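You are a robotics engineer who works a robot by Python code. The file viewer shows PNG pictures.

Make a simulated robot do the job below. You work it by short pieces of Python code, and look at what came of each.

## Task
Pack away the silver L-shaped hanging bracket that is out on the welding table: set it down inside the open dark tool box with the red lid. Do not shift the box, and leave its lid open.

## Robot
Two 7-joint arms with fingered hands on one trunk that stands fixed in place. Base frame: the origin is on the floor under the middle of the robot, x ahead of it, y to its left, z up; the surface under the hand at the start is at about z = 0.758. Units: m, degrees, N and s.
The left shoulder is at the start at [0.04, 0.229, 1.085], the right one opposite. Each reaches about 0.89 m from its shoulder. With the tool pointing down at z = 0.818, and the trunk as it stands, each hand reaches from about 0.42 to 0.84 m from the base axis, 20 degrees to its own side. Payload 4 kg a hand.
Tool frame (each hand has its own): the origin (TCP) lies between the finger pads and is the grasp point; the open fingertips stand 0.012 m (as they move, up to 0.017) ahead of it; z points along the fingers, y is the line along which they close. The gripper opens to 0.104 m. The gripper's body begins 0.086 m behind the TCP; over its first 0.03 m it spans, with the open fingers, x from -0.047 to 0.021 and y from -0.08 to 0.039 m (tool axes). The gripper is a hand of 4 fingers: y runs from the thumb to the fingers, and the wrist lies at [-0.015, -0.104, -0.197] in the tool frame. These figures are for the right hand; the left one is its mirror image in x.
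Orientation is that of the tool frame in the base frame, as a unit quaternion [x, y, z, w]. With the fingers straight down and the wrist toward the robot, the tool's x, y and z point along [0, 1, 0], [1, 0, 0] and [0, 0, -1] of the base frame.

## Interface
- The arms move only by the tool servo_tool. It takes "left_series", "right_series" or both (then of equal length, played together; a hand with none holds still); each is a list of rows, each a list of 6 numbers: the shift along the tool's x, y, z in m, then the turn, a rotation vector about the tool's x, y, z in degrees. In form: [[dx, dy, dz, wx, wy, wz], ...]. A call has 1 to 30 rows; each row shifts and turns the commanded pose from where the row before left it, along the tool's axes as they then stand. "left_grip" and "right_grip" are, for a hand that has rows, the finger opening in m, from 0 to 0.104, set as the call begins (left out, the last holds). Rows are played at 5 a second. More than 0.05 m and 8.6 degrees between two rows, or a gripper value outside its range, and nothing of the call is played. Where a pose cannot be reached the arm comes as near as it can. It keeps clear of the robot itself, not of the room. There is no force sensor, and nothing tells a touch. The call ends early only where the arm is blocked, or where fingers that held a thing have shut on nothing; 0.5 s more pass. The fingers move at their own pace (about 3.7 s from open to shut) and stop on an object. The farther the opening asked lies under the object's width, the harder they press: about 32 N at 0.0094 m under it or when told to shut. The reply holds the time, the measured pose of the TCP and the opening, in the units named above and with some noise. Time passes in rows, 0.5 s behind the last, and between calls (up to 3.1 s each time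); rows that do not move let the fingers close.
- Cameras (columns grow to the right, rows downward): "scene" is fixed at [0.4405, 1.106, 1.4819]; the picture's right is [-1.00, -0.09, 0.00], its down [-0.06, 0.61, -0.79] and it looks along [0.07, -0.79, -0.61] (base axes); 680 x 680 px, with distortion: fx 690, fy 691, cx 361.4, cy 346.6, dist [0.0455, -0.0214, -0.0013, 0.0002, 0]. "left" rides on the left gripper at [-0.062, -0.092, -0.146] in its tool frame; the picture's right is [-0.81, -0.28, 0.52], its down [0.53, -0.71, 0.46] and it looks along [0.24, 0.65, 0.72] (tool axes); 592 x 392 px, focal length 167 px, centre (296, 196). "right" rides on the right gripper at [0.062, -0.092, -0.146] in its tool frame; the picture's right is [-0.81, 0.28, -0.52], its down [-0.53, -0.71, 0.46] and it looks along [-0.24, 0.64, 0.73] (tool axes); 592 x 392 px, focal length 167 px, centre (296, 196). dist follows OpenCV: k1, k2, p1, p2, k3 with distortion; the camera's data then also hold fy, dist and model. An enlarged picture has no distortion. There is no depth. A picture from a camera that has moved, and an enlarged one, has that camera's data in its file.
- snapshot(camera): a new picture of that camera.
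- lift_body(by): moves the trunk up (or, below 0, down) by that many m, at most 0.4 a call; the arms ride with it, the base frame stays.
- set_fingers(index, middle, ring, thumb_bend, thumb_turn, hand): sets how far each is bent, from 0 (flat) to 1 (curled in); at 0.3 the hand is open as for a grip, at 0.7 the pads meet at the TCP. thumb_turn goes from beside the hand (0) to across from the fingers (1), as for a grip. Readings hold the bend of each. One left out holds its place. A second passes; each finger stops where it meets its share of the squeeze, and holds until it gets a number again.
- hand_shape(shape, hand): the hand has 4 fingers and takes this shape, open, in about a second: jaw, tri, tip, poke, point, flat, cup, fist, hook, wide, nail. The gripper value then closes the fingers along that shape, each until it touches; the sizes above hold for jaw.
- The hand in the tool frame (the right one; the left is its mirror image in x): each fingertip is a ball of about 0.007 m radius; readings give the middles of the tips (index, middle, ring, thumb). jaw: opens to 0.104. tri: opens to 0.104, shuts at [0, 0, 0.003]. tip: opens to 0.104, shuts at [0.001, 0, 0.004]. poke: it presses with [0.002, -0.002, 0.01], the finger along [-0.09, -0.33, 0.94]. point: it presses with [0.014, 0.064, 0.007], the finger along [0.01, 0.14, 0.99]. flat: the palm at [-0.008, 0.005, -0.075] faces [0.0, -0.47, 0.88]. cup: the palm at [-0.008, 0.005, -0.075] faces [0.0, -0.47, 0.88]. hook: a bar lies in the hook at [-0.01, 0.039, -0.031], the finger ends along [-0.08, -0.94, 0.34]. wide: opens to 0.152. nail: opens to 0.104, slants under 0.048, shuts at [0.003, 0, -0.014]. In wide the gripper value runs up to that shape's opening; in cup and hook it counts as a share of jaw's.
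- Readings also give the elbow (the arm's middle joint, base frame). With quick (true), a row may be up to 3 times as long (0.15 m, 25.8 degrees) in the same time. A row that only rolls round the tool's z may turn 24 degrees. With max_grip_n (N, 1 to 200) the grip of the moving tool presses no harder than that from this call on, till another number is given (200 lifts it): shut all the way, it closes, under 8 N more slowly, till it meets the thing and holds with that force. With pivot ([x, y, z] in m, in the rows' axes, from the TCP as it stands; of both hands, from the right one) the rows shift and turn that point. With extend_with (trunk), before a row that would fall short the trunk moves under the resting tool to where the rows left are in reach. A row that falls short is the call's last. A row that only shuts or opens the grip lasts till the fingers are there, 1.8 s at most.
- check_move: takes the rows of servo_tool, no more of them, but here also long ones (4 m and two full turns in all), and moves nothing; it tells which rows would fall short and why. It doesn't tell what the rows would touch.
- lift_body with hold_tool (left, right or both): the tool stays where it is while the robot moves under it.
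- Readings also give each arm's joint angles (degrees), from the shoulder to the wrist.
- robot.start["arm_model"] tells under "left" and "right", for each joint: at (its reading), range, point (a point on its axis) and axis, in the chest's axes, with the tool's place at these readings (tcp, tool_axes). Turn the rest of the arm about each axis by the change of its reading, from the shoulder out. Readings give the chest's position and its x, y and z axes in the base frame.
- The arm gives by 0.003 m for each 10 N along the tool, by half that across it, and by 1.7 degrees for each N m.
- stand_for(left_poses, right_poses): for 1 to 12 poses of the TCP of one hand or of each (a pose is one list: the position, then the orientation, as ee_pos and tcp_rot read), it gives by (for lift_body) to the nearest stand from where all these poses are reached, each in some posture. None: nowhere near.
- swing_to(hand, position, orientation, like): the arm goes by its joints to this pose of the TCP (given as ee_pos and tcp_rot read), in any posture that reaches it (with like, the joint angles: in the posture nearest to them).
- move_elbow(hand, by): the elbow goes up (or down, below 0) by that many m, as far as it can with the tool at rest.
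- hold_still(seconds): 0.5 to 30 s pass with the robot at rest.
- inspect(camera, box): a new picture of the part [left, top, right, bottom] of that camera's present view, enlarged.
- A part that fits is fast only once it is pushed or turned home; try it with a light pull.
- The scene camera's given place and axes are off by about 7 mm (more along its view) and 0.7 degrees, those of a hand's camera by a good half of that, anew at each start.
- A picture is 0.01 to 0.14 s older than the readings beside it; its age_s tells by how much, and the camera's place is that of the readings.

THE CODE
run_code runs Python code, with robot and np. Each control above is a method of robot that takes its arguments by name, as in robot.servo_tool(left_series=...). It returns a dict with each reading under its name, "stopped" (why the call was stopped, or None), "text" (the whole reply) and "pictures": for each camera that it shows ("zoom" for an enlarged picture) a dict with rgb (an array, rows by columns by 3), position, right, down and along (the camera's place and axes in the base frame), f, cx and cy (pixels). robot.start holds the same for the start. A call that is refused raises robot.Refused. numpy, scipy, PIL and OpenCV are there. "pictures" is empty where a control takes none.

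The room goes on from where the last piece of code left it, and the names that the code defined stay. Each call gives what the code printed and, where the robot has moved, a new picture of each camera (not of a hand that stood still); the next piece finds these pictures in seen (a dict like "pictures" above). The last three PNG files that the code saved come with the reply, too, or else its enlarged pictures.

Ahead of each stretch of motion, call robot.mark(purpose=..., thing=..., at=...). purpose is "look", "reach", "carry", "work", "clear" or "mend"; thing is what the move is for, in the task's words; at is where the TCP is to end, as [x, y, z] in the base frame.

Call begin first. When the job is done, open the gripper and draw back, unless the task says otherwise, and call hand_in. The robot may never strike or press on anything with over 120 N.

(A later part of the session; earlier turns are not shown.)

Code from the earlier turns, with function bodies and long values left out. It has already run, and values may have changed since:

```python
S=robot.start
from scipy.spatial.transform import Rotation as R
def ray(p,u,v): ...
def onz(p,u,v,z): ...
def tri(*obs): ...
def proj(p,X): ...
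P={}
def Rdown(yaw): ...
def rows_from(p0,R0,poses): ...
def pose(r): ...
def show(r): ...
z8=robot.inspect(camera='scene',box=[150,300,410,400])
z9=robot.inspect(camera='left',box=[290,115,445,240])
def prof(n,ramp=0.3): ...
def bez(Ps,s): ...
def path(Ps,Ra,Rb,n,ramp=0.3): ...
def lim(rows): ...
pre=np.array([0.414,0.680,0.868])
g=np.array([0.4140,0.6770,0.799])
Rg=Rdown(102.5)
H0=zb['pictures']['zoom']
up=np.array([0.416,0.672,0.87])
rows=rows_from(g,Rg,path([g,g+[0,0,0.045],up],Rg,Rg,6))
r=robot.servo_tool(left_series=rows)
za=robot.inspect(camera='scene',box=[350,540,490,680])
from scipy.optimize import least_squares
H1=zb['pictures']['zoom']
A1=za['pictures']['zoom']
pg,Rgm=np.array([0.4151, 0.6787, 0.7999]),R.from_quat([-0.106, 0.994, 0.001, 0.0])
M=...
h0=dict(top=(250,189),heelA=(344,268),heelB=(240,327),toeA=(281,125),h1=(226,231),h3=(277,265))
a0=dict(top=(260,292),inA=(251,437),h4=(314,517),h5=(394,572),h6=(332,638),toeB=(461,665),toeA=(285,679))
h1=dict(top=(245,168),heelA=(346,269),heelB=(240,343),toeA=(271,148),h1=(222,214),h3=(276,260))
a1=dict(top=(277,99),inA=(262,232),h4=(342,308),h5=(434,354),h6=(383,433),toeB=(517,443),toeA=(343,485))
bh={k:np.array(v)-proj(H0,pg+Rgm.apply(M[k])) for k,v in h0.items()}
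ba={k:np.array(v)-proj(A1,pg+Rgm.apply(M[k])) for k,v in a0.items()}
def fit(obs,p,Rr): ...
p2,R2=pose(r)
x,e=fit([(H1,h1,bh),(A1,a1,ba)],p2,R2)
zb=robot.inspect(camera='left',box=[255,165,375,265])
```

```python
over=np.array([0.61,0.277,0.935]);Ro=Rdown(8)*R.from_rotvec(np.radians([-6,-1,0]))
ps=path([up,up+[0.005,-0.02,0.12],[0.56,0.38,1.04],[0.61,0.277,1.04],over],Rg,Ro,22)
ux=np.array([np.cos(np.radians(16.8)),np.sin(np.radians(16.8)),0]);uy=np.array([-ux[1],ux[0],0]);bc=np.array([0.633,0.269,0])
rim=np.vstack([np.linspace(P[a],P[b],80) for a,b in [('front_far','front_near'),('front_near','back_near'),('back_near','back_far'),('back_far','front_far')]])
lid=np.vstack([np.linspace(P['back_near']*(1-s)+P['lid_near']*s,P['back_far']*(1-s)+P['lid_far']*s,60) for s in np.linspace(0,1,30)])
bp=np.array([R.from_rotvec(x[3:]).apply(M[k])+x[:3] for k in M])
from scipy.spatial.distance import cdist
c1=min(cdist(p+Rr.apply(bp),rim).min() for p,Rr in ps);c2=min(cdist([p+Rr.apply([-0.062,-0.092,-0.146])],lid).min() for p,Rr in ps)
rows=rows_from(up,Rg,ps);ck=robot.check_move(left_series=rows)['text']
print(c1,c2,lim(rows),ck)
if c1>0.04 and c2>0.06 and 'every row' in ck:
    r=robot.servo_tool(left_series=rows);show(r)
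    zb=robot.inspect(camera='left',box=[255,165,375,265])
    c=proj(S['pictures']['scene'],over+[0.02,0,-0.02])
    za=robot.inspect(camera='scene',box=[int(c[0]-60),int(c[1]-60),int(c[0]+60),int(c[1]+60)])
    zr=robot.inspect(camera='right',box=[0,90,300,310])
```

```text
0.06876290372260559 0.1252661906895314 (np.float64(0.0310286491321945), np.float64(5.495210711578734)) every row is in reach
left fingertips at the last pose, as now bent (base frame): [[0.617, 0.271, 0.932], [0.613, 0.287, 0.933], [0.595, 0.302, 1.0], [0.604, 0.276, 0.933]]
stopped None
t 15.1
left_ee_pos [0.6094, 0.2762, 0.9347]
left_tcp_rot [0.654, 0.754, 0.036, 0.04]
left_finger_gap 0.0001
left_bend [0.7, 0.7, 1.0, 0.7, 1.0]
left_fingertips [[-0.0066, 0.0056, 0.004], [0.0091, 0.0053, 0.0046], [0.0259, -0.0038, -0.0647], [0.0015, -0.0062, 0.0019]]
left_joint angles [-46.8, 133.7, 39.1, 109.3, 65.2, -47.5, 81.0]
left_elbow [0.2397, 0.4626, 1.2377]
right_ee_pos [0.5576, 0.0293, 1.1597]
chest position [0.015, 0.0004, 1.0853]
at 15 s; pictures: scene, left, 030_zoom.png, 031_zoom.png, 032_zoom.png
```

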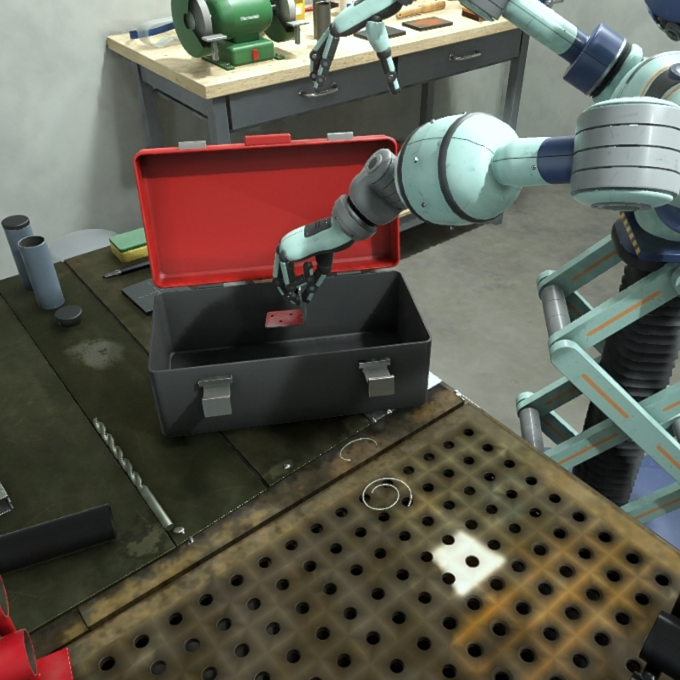

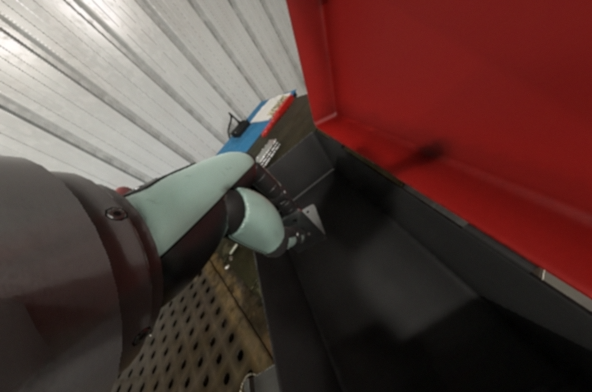

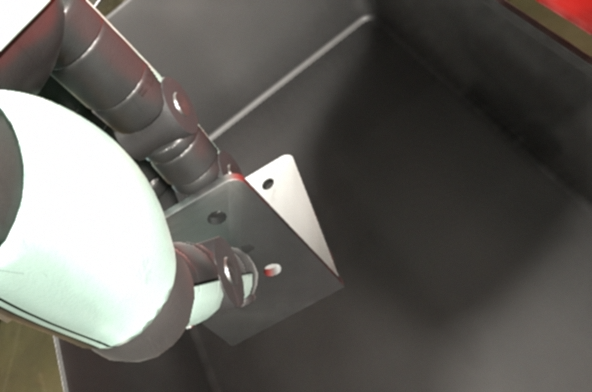

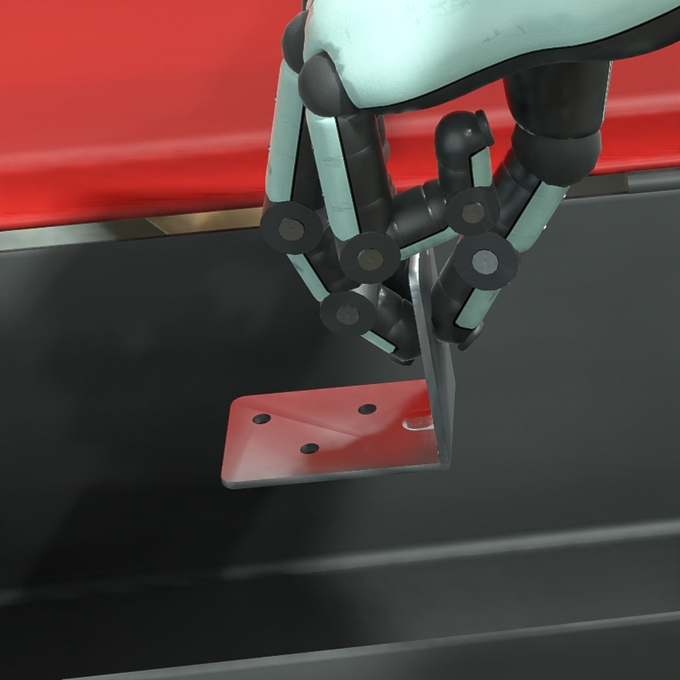

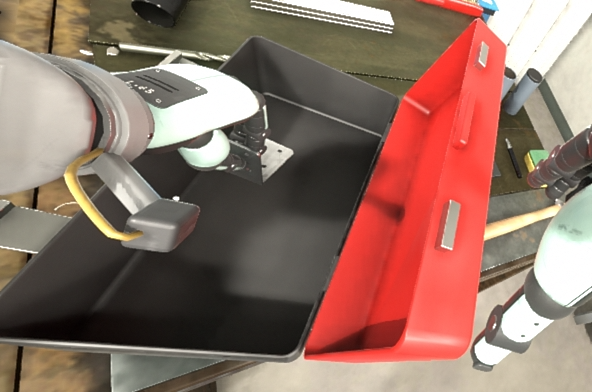

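```python
H2=zb['pictures']['zoom'];A2=za['pictures']['zoom'];p3,R3=pose(r)
h2=dict(top=(239,172),heelA=(343,285),heelB=(233,346),toeA=(292,153),h1=(216,218),h3=(272,270))
x2,e=fit([(H2,h2,bh)],p3,R3);print(x2[:3],np.degrees(x2[3:]),e)
for k in ['heelA','heelB','toeA','toeB']: print(k,p3+R3.apply(R.from_rotvec(x2[3:]).apply(M[k])+x2[:3]))
print('h6',tri((H2,268,183),(A2,261,419)),'toeA',tri((H2,292,153),(A2,230,397)),'heelB',tri((H2,233,346),(A2,449,470)),'heelA',tri((H2,343,285),(A2,456,382)))
I8=z8['pictures']['zoom'];I9=z9['pictures']['zoom']
print('floor corner',tri((I8,58,349),(I9,210,95),(H2,367,18)), tri((I9,210,95),(H2,367,18)), tri((I8,58,349),(H2,367,18)))
q1=robot.inspect(camera='scene',box=[140,275,250,385])
q2=robot.inspect(camera='left',box=[275,115,380,190])
q3=robot.inspect(camera='right',box=[120,100,240,180])
```

```text
[-0.      0.0018 -0.0028] [10.9704  1.7356 -0.4858] 1.3040737091265555
heelA [0.6083 0.2565 0.8957]
heelB [0.6023 0.296  0.8963]
toeA [0.6665 0.2663 0.8932]
toeB [0.6608 0.3039 0.8938]
h6 (array([0.6542, 0.2776, 0.8911]), [0.0021, 0.0021]) toeA (array([0.6644, 0.2666, 0.8895]), [0.0015, 0.0015]) heelB (array([0.5999, 0.2993, 0.8927]), [0.001, 0.001]) heelA (array([0.6052, 0.2589, 0.8927]), [0.0017, 0.0017])
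floor corner (array([0.8393, 0.2377, 0.7766]), [0.0034, 0.0025, 0.002]) (array([0.8512, 0.2371, 0.768 ]), [0.0006, 0.0006]) (array([0.839 , 0.2367, 0.7751]), [0.0024, 0.0024])
at 15 s; pictures: 034_zoom.png, 035_zoom.png, 036_zoom.png
```

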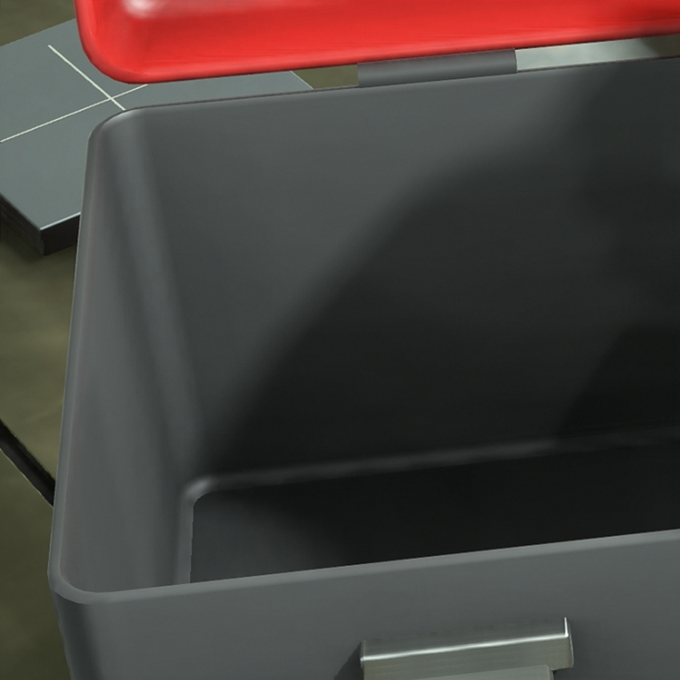

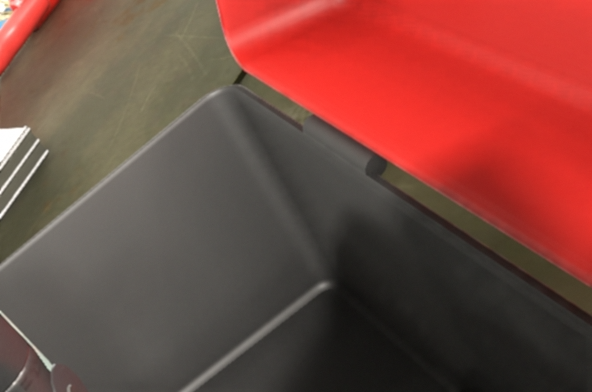

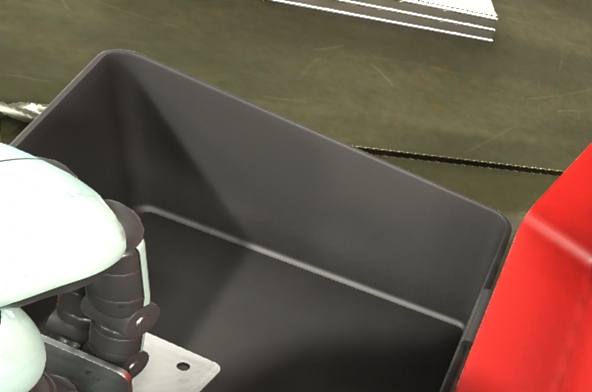

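```python
Q1=q1['pictures']['zoom'];Q2=q2['pictures']['zoom'];Q3=q3['pictures']['zoom']
def wall(cam,t1,t2,pts,zr=0.887,inset=0.0):
    a,b=onz(cam,*t1,zr),onz(cam,*t2,zr);n=np.cross(b-a,[0,0,1]);n/=np.linalg.norm(n)
    if n@(cam['position']-a)<0:n=-n
    out=[]
    for u in pts:
        o,d=ray(cam,*u);out.append(round(float((o+d*((a+n*inset-o)@n)/(d@n))[2]),4))
    return out
for ins in (0,0.003,0.006):
    print(ins,'scene back',wall(Q1,(135,112),(670,61),[(220,491),(400,468),(600,451)],inset=ins),
      'left far',wall(Q2,(10,262),(200,103),[(200,384),(310,296)],inset=ins),
      'right far',wall(Q3,(150,61),(480,207),[(170,219),(440,321)],inset=ins),
      'left0 far',wall(I9,(76,136),(172,36),[(130,174),(203,102)],inset=ins),
      'outer front',wall(I8,(30,399),(670,326),[(60,567),(600,501)],inset=-ins))
print(tri((Q1,108,117),(Q2,231,87),(Q3,506,220)),tri((Q1,198,497),(Q2,329,287),(Q3,470,331)))
```

```text
0 scene back [0.7645, 0.7658, 0.7642] left far [0.7621, 0.7631] right far [0.7607, 0.7616] left0 far [0.7687, 0.7643] outer front [0.7667, 0.7645]
0.003 scene back [0.7668, 0.768, 0.7665] left far [0.7648, 0.7658] right far [0.7647, 0.7656] left0 far [0.7716, 0.7673] outer front [0.7639, 0.7616]
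0.006 scene back [0.7691, 0.7703, 0.7687] left far [0.7675, 0.7685] right far [0.7687, 0.7696] left0 far [0.7746, 0.7703] outer front [0.761, 0.7588]
(array([0.8458, 0.2297, 0.8887]), [0.0032, 0.0026, 0.0015]) (array([0.8431, 0.2338, 0.7693]), [0.0041, 0.0028, 0.0029])
at 15 s; pictures: none, as the robot has not moved
```

```python
put=np.array([0.61,0.277,0.804]);Rp=Ro*R.from_rotvec(np.radians([-2,0,0]))
ps=path([over,put+[0,0,0.009]],Ro,Rp,8,0.35)+[(put+[0,0,0.005],Rp),(put+[0,0,0.002],Rp),(put,Rp)]
rows=rows_from(over,Ro,ps);ck=robot.check_move(left_series=rows)['text'];print(lim(rows),ck)
if 'every row' in ck:
    robot.mark(purpose='carry',thing='silver L-shaped hanging bracket',at=put.tolist())
    r=robot.servo_tool(left_series=rows);show(r)
    zb=robot.inspect(camera='left',box=[255,165,375,265])
    c=proj(zr['pictures']['zoom'],put+[0.02,0,-0.03])*300/592
    c=proj(S['pictures']['right'],put+[0.02,0,-0.03])
    zr=robot.inspect(camera='right',box=[int(c[0]-48),int(c[1]-32),int(c[0]+48),int(c[1]+32)])
```

```text
(np.float64(0.020276904770018204), np.float64(0.3324082749183295)) every row is in reach
left fingertips at the last pose, as now bent (base frame): [[0.617, 0.272, 0.801], [0.615, 0.288, 0.801], [0.593, 0.302, 0.868], [0.604, 0.278, 0.802]]
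stopped None
t 17.7
left_ee_pos [0.6093, 0.2765, 0.8114]
left_tcp_rot [0.657, 0.75, 0.053, 0.055]
left_finger_gap 0.0001
left_bend [0.7, 0.71, 1.0, 0.7, 1.0]
left_fingertips [[-0.0065, 0.0049, 0.0048], [0.0093, 0.0049, 0.0032], [0.0259, -0.0038, -0.0647], [0.0015, -0.0062, 0.0019]]
left_joint angles [-64.9, 133.5, 39.9, 108.6, 38.3, -45.6, 100.2]
left_elbow [0.2754, 0.4654, 1.1708]
right_ee_pos [0.5554, 0.0294, 1.1596]
chest position [0.0132, -0.0001, 1.0849]
at 18 s; pictures: scene, left, 039_zoom.png, 040_zoom.png
```

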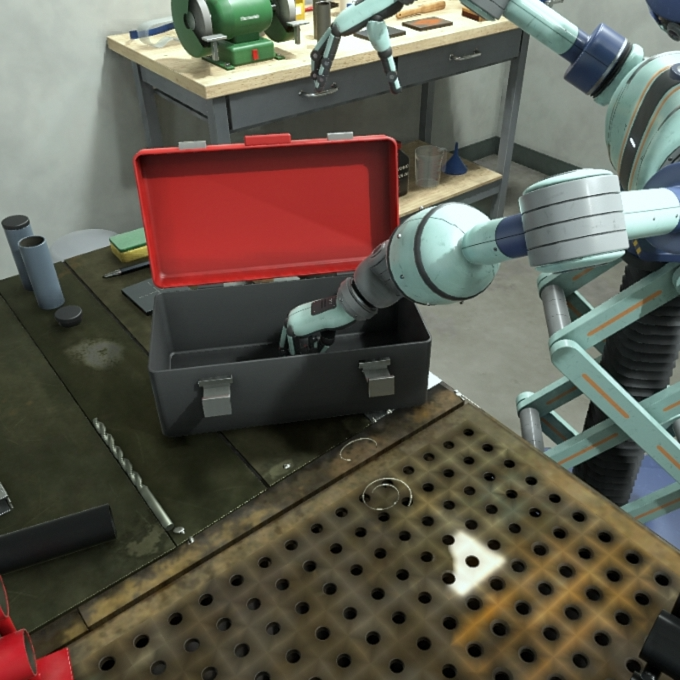

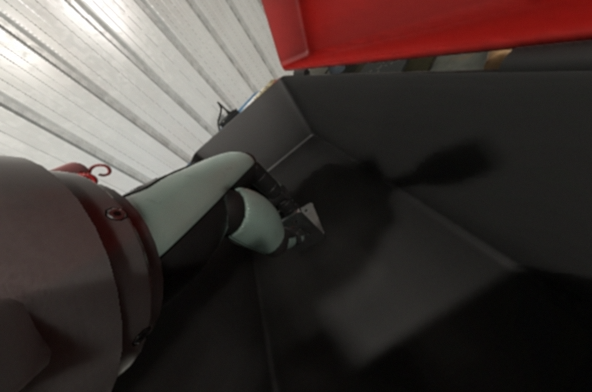

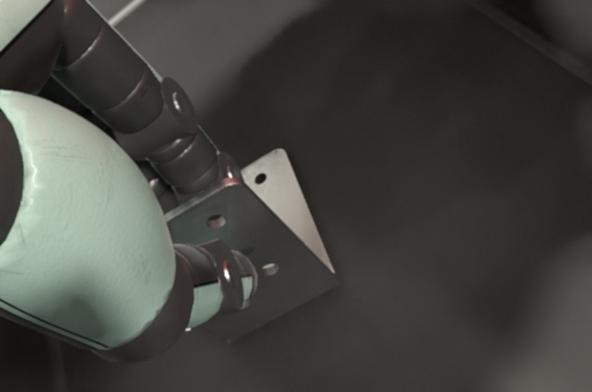

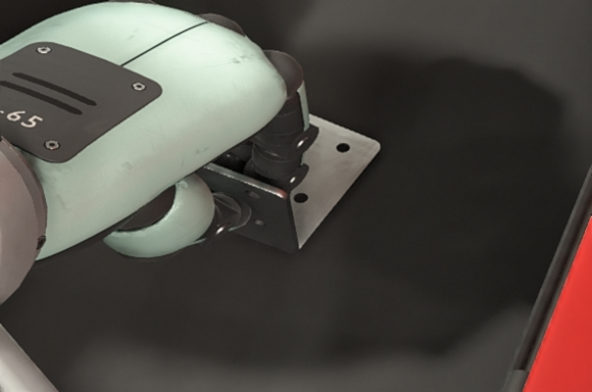

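```python
print(r['text'])
H3=zb['pictures']['zoom'];p4,R4=pose(r)
h3=dict(top=(238,179),heelA=(340,283),heelB=(231,343),toeA=(284,147),h1=(216,221),h3=(270,269))
x3,e=fit([(H3,h3,bh)],p4,R4);print(x3[:3],np.degrees(x3[3:]),e)
for k in ['heelA','heelB','toeA','toeB']: print(k,p4+R4.apply(R.from_rotvec(x3[3:]).apply(M[k])+x3[:3]))
q=robot.inspect(camera='scene',box=[120,120,460,460])
q=robot.inspect(camera='right',box=[0,90,300,310])
```

```text
t: 17.7
left_ee_pos: [0.6093, 0.2765, 0.8114]
left_tcp_rot: [0.657, 0.75, 0.053, 0.055]
left_finger_gap: 0.0001
left_shape: tri
left_bend: [0.7, 0.71, 1.0, 0.7, 1.0]
left_fingertips: [[-0.0065, 0.0049, 0.0048], [0.0093, 0.0049, 0.0032], [0.0259, -0.0038, -0.0647], [0.0015, -0.0062, 0.0019]]
left_joint angles: [-64.9, 133.5, 39.9, 108.6, 38.3, -45.6, 100.2]
left_elbow: [0.2754, 0.4654, 1.1708]
right_ee_pos: [0.5554, 0.0294, 1.1596]
right_tcp_rot: [0.707, 0.707, -0.001, 0.001]
right_finger_gap: 0.1038
right_shape: jaw
right_bend: [0.3, 0.3, 0.3, 0.3, 0.97]
right_fingertips: [[0.0065, 0.0578, 0.0023], [-0.0106, 0.0591, 0.004], [-0.0283, 0.0589, 0.0006], [-0.0004, -0.0596, 0.0021]]
right_joint angles: [118.4, 11.4, -80.5, 81.5, -100.2, 96.2, -111.3]
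right_elbow: [0.3398, -0.268, 1.2518]
left joints allow a turn about the tool's z of: [90.0, -30.0]
trunk travel left (down, up): [-0.29, 0.217]
chest position: [0.0132, -0.0001, 1.0849]
chest axes: [[0.9999, -0.0001, -0.0122], [0.0001, 1.0, 0.0002], [0.0122, -0.0002, 0.9999]]
[ 0.0012  0.0007 -0.003 ] [ 8.1059  1.7233 -1.0312] 2.376361263226471
heelA [0.6108 0.2584 0.7722]
heelB [0.6047 0.2979 0.7728]
toeA [0.6689 0.2682 0.7753]
toeB [0.6632 0.3058 0.7759]
at 18 s; pictures: 042_zoom.png, 043_zoom.png
```

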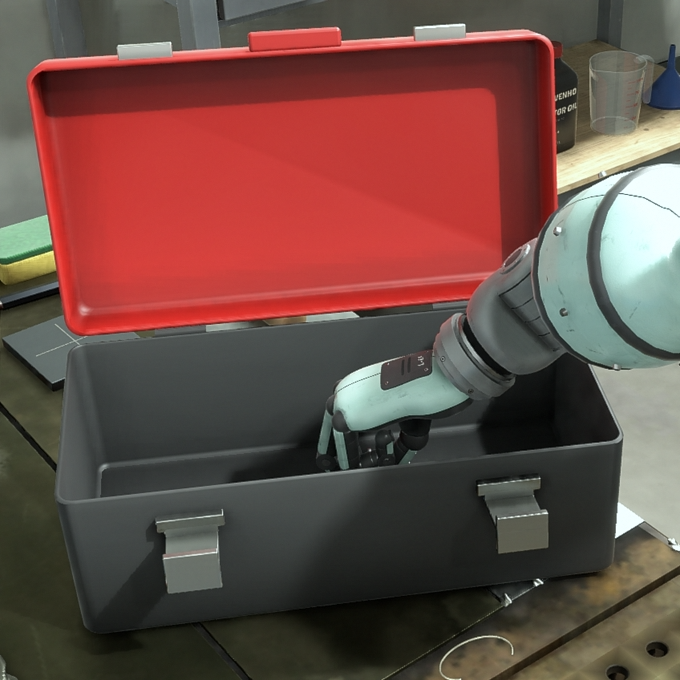

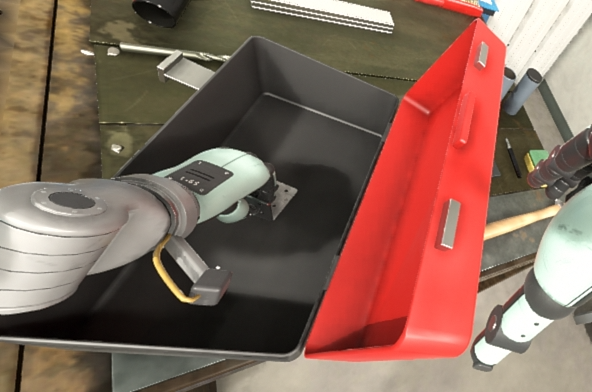

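```python
out=np.array([0.53,0.37,1.06])
robot.mark(purpose='clear',thing='silver L-shaped hanging bracket',at=out.tolist())
rel=put+[0,0,0.006]
r=robot.servo_tool(left_series=rows_from(put,Rp,[(rel,Rp)])+[[0]*6]*3,left_grip=0.04);show(r)
zb=robot.inspect(camera='left',box=[255,165,375,265])
if r['left_finger_gap']>0.028:
    ps=path([rel,rel+[0,0,0.13],rel+[0,0,0.21],out],Rp,Rdown(12),12)
    rows=rows_from(rel,Rp,ps);ck=robot.check_move(left_series=rows)['text'];print(lim(rows),ck)
    if 'every row' in ck:
        r=robot.servo_tool(left_series=rows,left_grip=0.09);show(r)
        q=robot.inspect(camera='scene',box=[120,120,460,460])
        qq=robot.inspect(camera='right',box=[0,90,300,310])
```

```text
stopped None
t 19.0
left_ee_pos [0.6095, 0.278, 0.8103]
left_tcp_rot [0.657, 0.751, 0.05, 0.053]
left_finger_gap 0.0245
left_bend [0.58, 0.59, 0.98, 0.59, 1.0]
left_fingertips [[-0.0086, 0.0226, 0.0053], [0.0083, 0.0219, 0.0034], [0.0247, -0.0053, -0.0604], [-0.0006, -0.0227, 0.003]]
left_joint angles [-64.5, 133.4, 39.7, 108.7, 38.9, -45.5, 99.8]
left_elbow [0.2768, 0.4675, 1.1721]
right_ee_pos [0.5566, 0.0298, 1.1592]
chest position [0.0142, -0.0002, 1.0854]
at 19 s; pictures: scene, left, 045_zoom.png
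```

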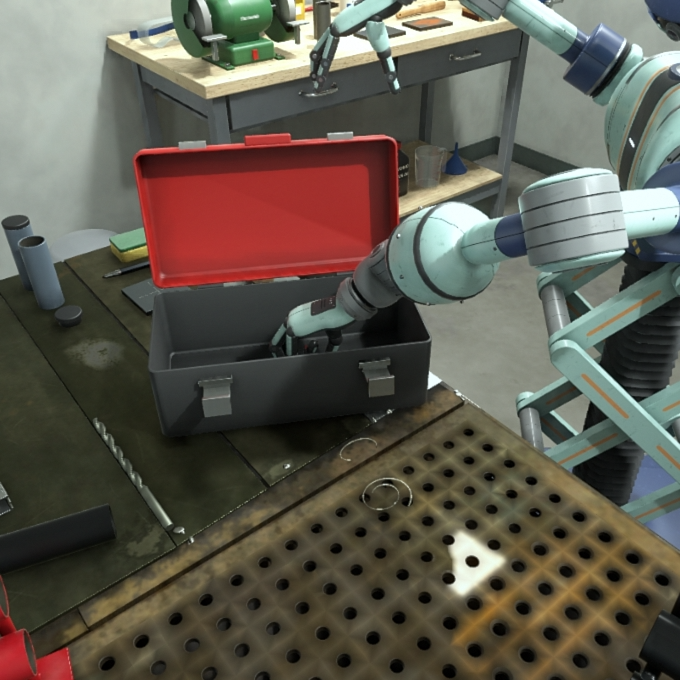

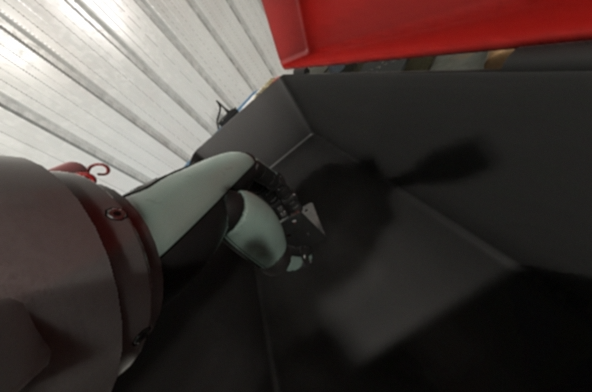

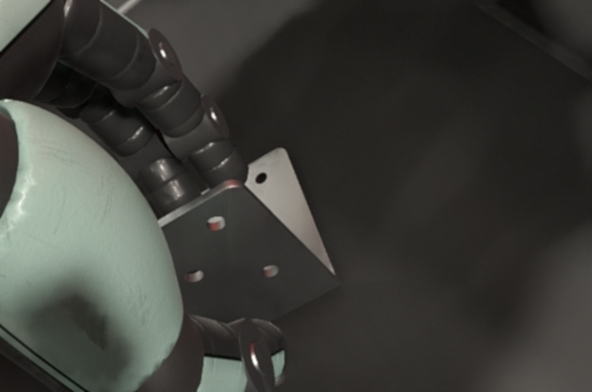

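```python
ps=path([rel,rel+[0,0,0.13],rel+[0,0,0.21],out],Rp,Rdown(12),12)
rows=rows_from(rel,Rp,ps);ck=robot.check_move(left_series=rows)['text'];print(lim(rows),ck)
if 'every row' in ck:
    r=robot.servo_tool(left_series=rows,left_grip=0.09);show(r)
    q=robot.inspect(camera='scene',box=[120,120,460,460])
    qq=robot.inspect(camera='right',box=[0,90,300,310])
```

```text
(np.float64(0.03253184754724229), np.float64(0.9541781581152223)) every row is in reach
left fingertips at the last pose, as now bent (base frame): [[0.556, 0.368, 1.057], [0.553, 0.385, 1.057], [0.518, 0.393, 1.118], [0.503, 0.365, 1.058]]
stopped None
t 22.1
left_ee_pos [0.5297, 0.3684, 1.0625]
left_tcp_rot [0.631, 0.776, 0.004, 0.0]
left_finger_gap 0.0901
left_bend [0.35, 0.35, 0.95, 0.36, 0.98]
left_fingertips [[-0.0088, 0.0516, 0.004], [0.0085, 0.0521, 0.0037], [0.0253, -0.0068, -0.0547], [0.0003, -0.053, 0.0027]]
left_joint angles [-21.4, 120.0, 35.1, 110.1, 89.8, -64.7, 53.3]
left_elbow [0.1324, 0.5182, 1.251]
right_ee_pos [0.5567, 0.0298, 1.1591]
chest position [0.0141, -0.0001, 1.0854]
at 22 s; pictures: scene, left, 049_zoom.png, 050_zoom.png
```

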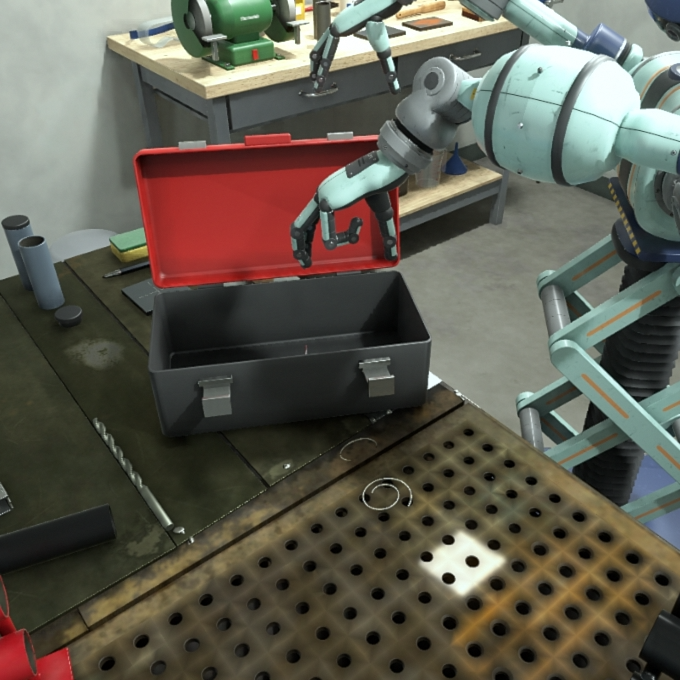

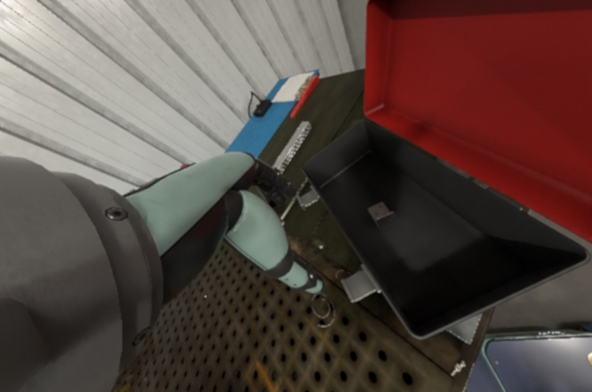

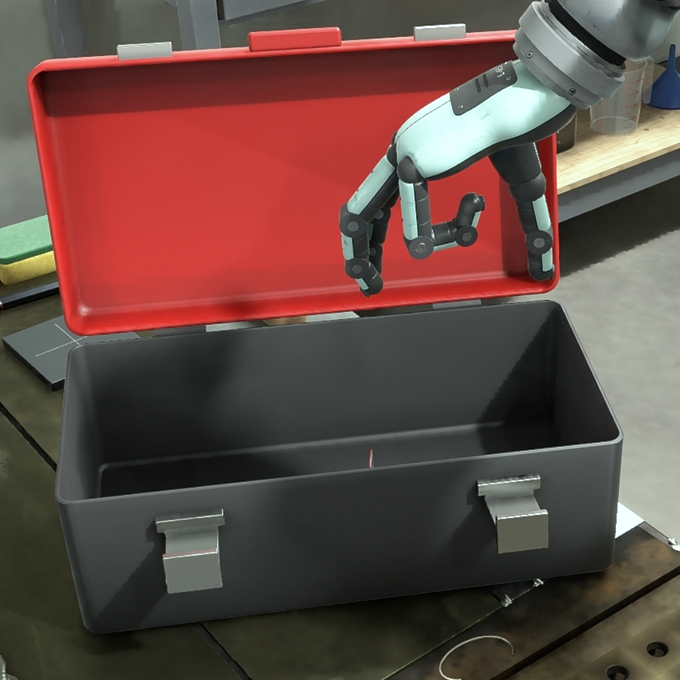

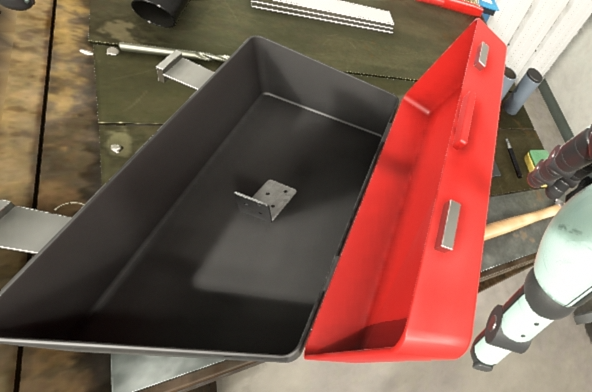

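Request:
hand_in()

```text
Handed in.
```

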